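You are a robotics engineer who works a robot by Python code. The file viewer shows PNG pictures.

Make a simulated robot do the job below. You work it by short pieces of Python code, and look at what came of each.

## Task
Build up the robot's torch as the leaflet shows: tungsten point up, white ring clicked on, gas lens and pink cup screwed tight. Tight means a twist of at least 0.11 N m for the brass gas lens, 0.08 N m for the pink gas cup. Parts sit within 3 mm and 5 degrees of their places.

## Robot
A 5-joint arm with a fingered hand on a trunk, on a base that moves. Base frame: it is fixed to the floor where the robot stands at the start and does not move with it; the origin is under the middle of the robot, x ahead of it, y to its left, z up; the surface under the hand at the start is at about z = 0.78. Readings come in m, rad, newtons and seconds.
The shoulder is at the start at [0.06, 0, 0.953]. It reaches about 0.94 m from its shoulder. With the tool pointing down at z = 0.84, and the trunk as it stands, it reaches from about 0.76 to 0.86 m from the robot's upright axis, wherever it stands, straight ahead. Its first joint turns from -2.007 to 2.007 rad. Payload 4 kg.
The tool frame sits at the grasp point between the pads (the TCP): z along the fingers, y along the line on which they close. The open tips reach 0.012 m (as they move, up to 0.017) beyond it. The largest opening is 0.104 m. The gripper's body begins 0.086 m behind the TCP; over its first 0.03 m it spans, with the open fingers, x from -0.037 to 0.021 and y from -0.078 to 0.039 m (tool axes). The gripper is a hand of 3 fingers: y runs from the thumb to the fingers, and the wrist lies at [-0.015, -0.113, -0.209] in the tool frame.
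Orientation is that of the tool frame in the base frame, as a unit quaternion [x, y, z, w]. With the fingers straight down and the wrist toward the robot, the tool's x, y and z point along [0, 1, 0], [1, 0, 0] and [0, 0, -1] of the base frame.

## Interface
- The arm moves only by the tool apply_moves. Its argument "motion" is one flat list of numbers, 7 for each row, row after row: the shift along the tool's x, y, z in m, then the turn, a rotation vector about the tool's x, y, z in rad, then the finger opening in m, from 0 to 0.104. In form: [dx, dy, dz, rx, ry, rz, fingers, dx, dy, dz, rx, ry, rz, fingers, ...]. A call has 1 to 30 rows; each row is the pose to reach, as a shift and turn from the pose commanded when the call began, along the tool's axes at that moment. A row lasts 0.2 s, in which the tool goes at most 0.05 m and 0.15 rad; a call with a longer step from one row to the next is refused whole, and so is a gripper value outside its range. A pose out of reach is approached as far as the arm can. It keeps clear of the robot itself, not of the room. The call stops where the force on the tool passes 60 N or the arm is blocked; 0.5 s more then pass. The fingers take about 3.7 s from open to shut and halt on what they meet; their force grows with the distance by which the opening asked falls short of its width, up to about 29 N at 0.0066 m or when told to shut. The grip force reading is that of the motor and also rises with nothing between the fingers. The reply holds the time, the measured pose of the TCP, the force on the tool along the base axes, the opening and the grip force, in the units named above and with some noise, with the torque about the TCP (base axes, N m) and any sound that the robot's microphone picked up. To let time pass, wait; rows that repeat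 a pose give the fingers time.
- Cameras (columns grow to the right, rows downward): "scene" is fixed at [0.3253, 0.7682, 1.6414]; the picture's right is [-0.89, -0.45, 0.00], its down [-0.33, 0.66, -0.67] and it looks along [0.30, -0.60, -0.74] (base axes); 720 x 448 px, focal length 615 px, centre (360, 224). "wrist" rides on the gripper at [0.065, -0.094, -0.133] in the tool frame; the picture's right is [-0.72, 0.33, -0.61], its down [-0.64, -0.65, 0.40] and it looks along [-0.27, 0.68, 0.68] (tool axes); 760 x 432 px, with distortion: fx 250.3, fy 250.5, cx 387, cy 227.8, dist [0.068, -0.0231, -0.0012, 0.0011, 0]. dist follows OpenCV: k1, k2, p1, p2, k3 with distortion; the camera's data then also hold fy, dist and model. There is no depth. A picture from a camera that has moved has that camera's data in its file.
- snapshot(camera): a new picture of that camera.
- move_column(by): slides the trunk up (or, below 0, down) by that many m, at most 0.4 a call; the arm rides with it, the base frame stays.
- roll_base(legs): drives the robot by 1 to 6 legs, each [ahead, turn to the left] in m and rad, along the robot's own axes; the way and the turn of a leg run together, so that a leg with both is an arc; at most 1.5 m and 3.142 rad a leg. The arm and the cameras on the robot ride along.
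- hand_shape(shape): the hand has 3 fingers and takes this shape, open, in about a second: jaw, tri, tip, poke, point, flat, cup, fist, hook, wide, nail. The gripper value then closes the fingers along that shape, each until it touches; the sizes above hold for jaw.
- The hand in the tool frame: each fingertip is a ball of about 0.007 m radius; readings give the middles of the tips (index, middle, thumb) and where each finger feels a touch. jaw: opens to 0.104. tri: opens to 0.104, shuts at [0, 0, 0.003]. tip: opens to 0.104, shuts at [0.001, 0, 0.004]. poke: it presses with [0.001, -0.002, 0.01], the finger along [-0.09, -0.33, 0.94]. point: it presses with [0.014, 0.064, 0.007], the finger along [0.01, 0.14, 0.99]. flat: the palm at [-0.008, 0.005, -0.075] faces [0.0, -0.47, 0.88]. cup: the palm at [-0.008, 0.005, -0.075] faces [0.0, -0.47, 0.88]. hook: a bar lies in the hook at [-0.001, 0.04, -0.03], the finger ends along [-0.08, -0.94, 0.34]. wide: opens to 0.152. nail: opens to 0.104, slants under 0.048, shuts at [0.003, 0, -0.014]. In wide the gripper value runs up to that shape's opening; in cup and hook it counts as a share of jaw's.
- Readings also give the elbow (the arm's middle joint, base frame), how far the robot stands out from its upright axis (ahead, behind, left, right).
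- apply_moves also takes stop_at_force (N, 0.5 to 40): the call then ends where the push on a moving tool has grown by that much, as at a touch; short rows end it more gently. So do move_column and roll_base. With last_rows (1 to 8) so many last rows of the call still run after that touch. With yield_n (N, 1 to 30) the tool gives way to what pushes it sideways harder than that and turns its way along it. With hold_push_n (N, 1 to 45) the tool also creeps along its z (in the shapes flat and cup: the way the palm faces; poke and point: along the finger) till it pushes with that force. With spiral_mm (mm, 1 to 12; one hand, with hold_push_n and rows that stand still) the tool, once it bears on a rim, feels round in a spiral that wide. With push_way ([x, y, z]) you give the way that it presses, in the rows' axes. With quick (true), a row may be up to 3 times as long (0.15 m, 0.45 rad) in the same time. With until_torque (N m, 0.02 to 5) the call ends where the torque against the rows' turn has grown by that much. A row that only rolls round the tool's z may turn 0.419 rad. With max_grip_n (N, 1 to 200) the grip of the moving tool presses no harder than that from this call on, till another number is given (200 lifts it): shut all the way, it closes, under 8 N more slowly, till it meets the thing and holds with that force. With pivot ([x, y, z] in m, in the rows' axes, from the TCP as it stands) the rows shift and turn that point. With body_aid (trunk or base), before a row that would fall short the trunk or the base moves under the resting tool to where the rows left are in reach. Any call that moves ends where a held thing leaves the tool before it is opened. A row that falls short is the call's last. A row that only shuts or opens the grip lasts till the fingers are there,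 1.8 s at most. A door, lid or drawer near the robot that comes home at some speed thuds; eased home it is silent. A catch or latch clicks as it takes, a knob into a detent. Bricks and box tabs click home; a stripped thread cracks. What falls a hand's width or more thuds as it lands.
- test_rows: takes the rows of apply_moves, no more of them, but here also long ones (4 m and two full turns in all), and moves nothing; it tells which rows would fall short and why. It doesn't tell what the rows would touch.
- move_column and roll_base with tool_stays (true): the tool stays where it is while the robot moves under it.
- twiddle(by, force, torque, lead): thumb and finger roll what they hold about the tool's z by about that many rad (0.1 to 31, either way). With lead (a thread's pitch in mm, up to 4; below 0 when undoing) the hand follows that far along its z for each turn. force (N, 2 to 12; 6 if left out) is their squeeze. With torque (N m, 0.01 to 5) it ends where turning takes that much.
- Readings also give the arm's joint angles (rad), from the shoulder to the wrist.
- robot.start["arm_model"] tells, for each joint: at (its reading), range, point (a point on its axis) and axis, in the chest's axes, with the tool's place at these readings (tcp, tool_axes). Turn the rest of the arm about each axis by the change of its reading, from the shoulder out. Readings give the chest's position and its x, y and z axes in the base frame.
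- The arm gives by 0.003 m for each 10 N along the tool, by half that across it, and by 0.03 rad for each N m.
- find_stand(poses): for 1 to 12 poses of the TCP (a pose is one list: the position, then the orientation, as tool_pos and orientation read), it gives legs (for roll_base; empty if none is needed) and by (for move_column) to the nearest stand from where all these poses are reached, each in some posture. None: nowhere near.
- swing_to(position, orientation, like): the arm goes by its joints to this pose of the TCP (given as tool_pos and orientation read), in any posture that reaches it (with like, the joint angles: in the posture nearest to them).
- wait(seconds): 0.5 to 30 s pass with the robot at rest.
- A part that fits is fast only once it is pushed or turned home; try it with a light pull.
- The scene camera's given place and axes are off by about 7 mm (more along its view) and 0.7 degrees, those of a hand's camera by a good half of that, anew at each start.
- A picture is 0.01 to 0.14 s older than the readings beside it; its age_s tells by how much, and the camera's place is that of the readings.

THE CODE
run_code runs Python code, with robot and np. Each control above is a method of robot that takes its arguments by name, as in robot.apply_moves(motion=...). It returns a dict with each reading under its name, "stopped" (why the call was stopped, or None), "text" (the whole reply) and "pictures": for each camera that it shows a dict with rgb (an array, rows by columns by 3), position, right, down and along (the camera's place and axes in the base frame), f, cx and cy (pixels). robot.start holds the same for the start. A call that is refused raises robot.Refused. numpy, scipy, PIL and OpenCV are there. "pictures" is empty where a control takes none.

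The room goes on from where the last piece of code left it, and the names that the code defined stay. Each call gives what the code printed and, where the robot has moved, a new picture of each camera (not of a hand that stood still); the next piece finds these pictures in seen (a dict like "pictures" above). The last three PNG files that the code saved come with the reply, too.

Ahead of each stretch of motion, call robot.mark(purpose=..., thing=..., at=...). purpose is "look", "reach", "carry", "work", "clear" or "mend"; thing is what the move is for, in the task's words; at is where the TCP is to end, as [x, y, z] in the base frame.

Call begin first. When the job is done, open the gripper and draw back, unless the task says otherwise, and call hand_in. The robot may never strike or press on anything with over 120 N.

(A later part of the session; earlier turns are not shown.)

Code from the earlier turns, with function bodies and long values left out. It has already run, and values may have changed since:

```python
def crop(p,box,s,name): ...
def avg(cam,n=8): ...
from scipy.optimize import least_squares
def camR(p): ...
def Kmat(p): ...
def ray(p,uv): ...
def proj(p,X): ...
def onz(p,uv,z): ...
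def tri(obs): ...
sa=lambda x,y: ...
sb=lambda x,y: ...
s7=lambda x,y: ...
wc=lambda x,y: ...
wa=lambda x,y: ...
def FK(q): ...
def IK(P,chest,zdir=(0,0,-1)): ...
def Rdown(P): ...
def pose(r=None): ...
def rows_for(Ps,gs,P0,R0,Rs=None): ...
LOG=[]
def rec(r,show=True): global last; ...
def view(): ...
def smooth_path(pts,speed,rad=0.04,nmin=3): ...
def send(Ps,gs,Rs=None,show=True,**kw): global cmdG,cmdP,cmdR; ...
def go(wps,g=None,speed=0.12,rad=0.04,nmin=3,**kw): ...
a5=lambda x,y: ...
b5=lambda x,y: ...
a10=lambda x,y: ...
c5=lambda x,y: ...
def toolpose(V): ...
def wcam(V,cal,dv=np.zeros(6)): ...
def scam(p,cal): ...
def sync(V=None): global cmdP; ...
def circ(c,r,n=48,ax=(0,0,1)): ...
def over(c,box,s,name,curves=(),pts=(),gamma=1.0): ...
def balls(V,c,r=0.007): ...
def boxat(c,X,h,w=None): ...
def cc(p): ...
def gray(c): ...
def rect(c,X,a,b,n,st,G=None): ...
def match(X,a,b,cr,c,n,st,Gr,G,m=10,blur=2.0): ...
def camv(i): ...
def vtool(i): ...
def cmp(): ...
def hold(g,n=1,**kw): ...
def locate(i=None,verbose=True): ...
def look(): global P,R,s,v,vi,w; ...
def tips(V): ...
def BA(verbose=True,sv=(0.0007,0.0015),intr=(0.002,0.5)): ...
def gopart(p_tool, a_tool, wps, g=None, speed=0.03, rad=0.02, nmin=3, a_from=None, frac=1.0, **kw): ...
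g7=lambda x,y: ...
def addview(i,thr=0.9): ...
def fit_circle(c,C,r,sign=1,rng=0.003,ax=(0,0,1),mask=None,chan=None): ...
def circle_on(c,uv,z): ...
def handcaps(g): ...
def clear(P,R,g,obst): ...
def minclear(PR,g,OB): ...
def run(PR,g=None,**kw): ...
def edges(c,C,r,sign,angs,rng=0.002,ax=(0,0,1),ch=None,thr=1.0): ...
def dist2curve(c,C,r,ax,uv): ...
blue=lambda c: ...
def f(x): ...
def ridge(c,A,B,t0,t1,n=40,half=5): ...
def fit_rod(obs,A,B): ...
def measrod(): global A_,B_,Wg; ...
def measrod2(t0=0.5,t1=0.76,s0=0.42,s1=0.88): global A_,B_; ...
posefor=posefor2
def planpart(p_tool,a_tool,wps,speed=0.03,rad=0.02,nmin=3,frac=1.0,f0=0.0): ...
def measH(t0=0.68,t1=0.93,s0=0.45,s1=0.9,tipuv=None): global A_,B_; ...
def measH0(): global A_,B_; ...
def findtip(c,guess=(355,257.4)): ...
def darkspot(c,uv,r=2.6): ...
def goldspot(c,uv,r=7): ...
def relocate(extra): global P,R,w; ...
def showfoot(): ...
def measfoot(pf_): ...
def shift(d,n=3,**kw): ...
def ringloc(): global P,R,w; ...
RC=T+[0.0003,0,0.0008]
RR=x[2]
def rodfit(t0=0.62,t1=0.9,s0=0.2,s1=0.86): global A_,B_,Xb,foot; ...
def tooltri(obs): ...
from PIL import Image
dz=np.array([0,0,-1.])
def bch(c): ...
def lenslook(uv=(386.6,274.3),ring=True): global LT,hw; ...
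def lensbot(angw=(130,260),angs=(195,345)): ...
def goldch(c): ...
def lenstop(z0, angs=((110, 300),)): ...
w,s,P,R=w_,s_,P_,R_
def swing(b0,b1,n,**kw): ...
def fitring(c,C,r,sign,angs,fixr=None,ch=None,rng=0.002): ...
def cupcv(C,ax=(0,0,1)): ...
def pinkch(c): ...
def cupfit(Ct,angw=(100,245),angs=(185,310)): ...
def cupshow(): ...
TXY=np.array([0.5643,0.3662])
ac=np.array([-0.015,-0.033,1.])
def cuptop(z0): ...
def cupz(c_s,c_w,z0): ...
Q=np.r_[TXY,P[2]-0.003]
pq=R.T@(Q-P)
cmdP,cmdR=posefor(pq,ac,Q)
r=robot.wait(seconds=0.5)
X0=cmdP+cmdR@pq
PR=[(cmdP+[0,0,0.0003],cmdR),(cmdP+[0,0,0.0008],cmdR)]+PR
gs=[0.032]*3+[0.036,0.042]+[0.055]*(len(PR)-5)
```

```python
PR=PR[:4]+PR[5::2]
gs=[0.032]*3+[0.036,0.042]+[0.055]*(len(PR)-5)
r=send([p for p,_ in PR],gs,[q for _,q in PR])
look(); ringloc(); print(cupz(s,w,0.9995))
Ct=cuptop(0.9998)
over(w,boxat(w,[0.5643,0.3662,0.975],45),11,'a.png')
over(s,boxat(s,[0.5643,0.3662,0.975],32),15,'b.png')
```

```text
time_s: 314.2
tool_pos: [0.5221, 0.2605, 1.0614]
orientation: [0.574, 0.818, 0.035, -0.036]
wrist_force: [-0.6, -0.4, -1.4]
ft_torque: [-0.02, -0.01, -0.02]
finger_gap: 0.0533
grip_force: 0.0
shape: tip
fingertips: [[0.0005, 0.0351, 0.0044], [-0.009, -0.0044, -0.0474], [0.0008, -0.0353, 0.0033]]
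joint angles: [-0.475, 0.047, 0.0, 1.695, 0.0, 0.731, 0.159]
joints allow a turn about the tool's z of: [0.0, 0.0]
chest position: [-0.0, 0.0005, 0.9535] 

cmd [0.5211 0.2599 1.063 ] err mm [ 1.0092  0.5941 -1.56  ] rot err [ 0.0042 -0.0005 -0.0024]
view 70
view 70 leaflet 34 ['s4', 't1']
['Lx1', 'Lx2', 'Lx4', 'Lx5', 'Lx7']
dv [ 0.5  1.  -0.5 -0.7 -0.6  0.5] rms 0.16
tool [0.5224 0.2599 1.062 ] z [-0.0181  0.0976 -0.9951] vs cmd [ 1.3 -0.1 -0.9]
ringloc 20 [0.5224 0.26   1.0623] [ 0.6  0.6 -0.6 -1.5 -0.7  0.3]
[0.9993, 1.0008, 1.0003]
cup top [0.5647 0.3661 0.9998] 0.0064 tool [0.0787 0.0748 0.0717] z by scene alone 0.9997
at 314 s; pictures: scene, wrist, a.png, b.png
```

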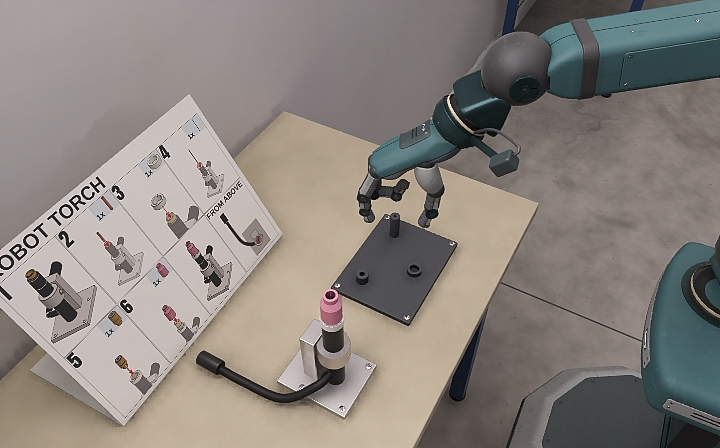

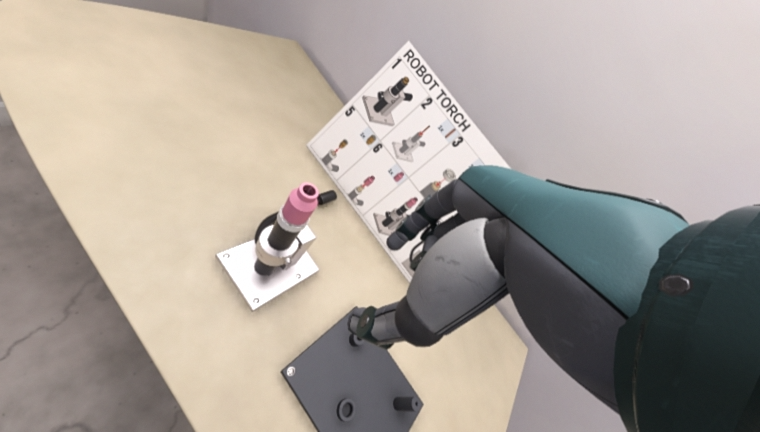

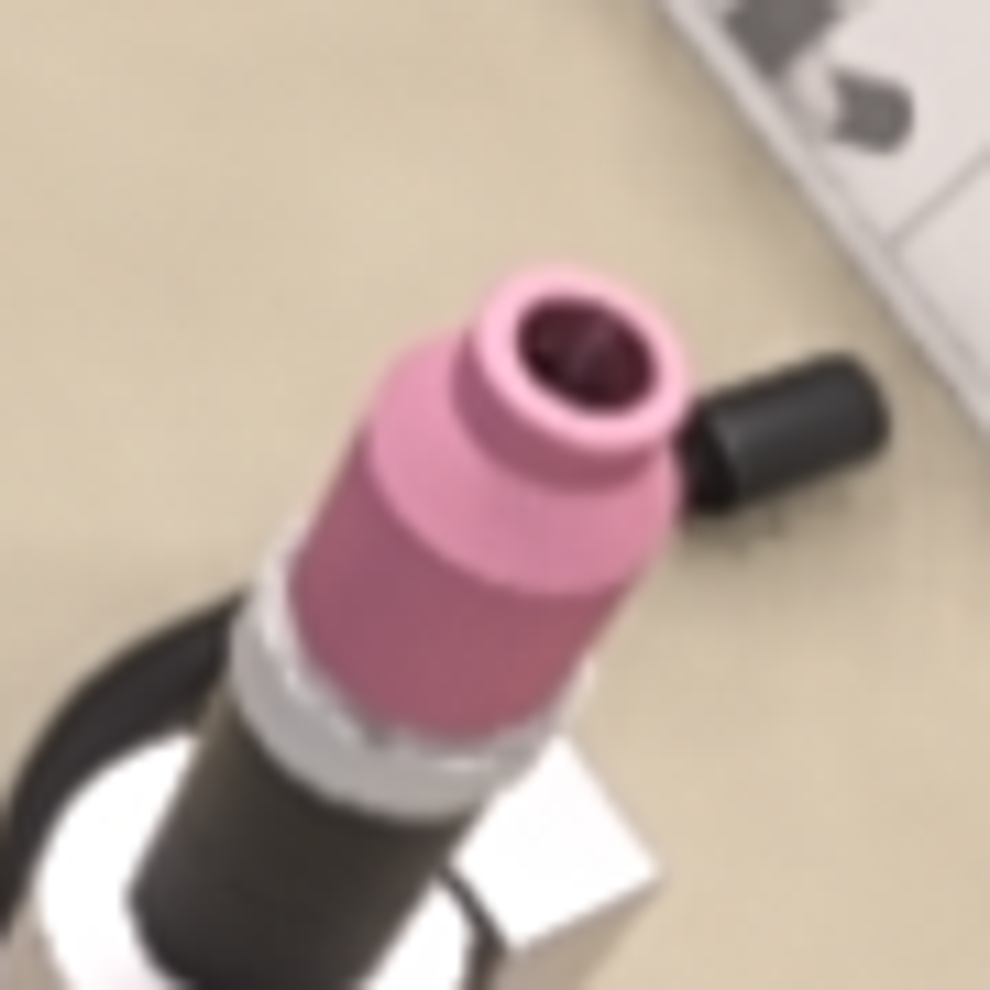

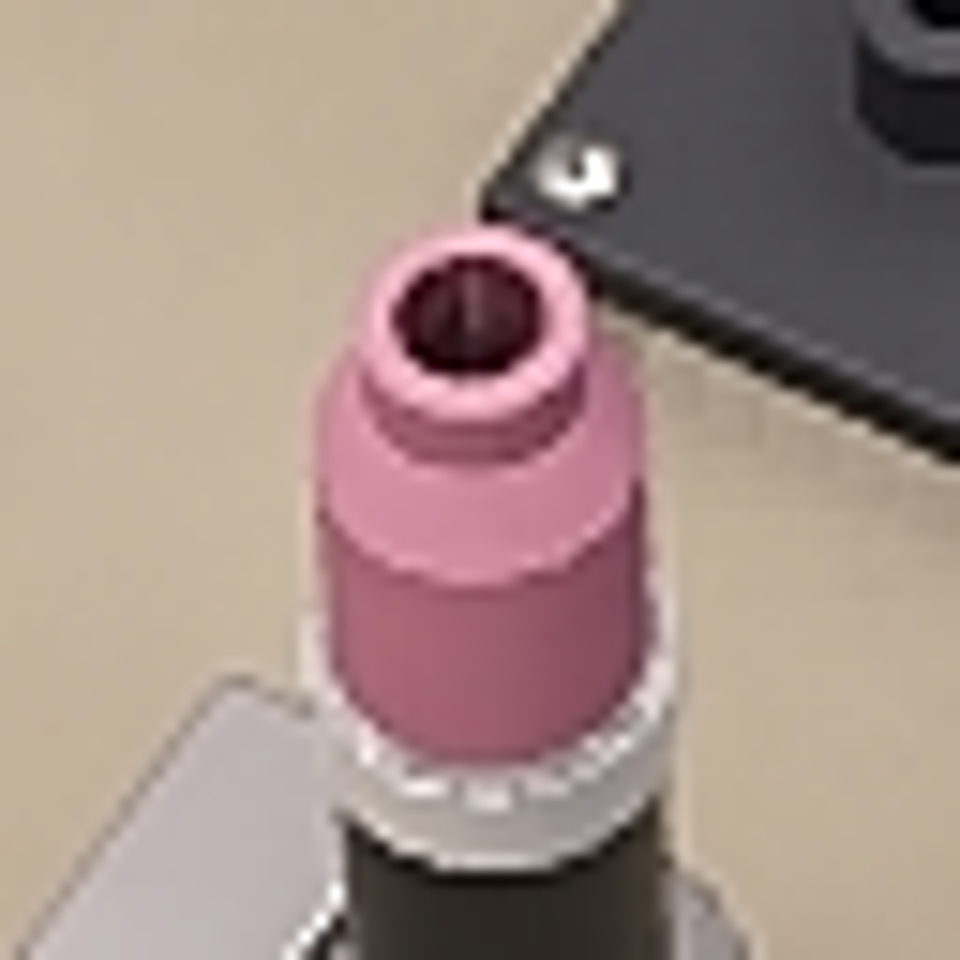

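```python
Cb=Ct+dz*0.0465
for it in range(3):
    e3=edges(w,Cb,0.0146,-1,[(185,295)],rng=0.002,ch=w['rgbf'][:,:,1],thr=0.6); e4=edges(s,Cb,0.0146,-1,[(205,335)],rng=0.002,ch=s['rgbf'][:,:,1],thr=0.6)
    Cb=least_squares(lambda x:np.r_[dist2curve(w,x,0.0146,(0,0,1),e3),dist2curve(s,x,0.0146,(0,0,1),e4)],Cb,x_scale=1e-3,loss='soft_l1',f_scale=0.2).x
d=Ct-Cb; print('top',Ct,'bottom',Cb,'tilt deg',np.degrees(np.arctan(np.hypot(*d[:2])/d[2])))
print([(l['time_s'],l['heard']) for l in LOG if 'heard' in l]); print('largest force',max(np.linalg.norm(l['wrist_force']) for l in LOG if 'wrist_force' in l))
cv=[circ(Cb,0.0146),circ(RC,RR)]
over(s,boxat(s,[0.5643,0.3662,0.975],32),15,'a.png',cv,[np.r_[TXY,1.0067]])
c=camv(70); over(c,(365,185,435,245),13,'b.png')
Image.fromarray(np.vstack([robot.start['pictures']['scene']['rgb'],s['rgb']])).save('c.png')
```

```text
top [0.5647 0.3661 0.9998] bottom [0.565  0.365  0.9513] tilt deg 1.279496295290145
[(39.0, 'snap')]
largest force 13.53994091567611
at 314 s; pictures: a.png, b.png, c.png
```

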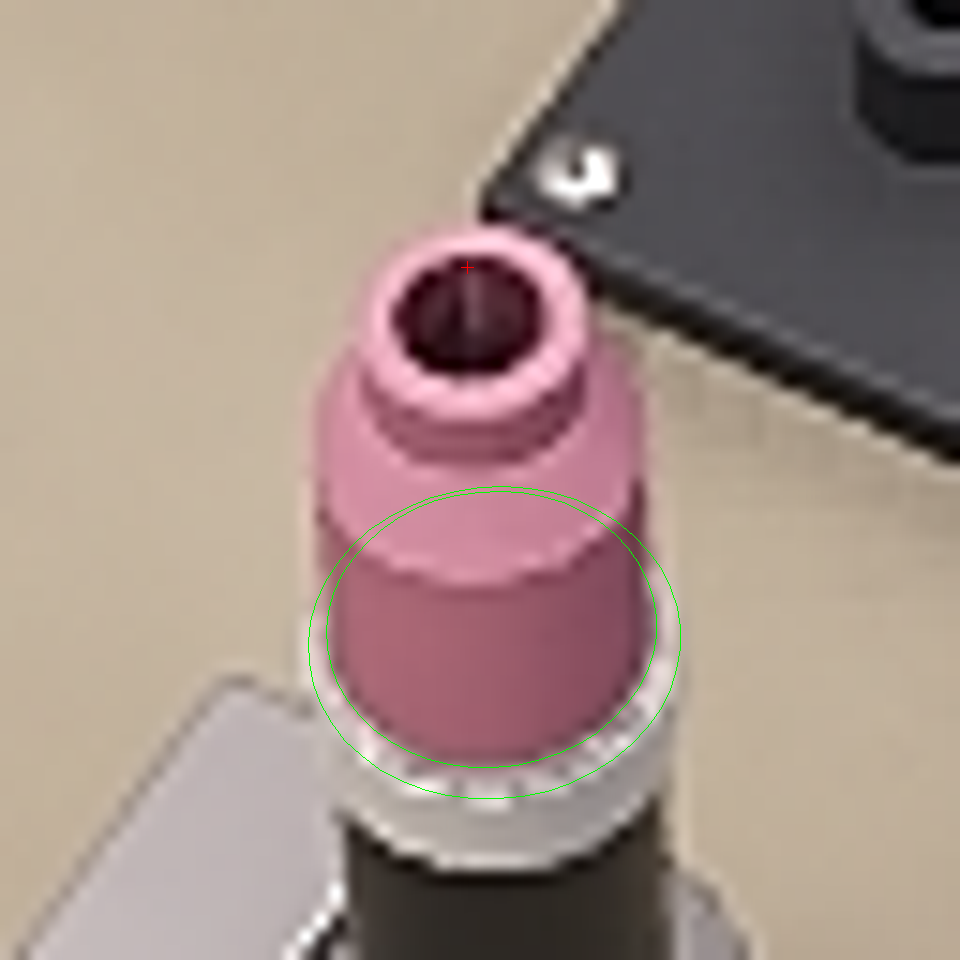

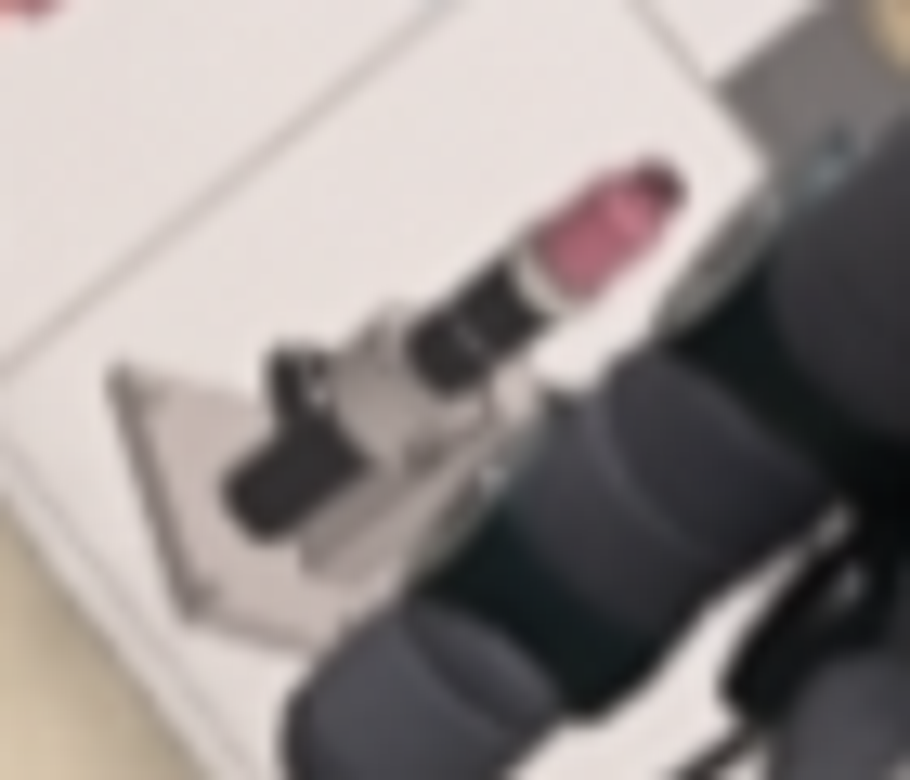

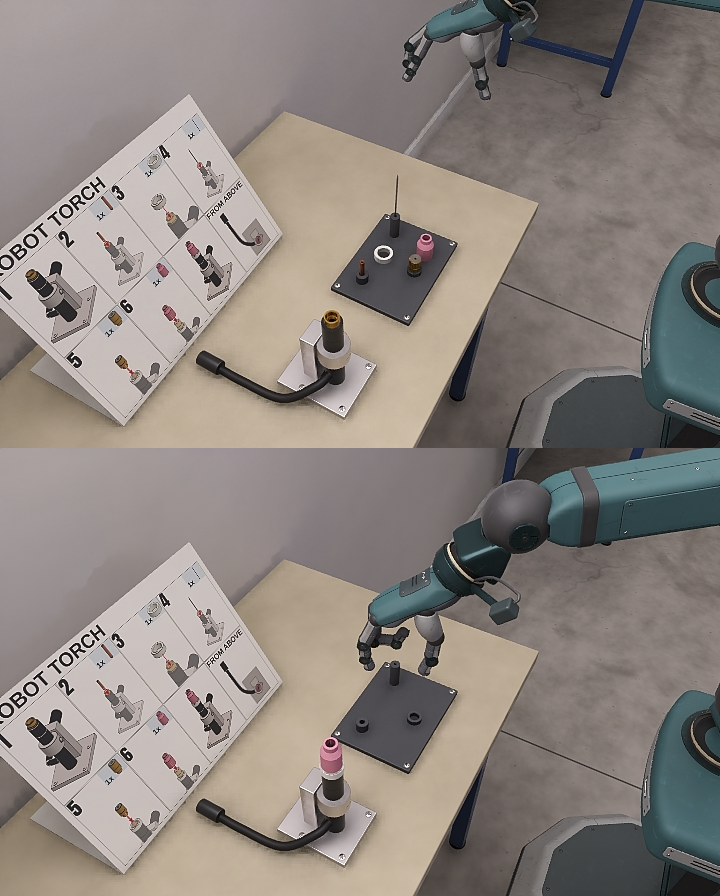

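Request:
hand_in()

```text
Handed in.
```

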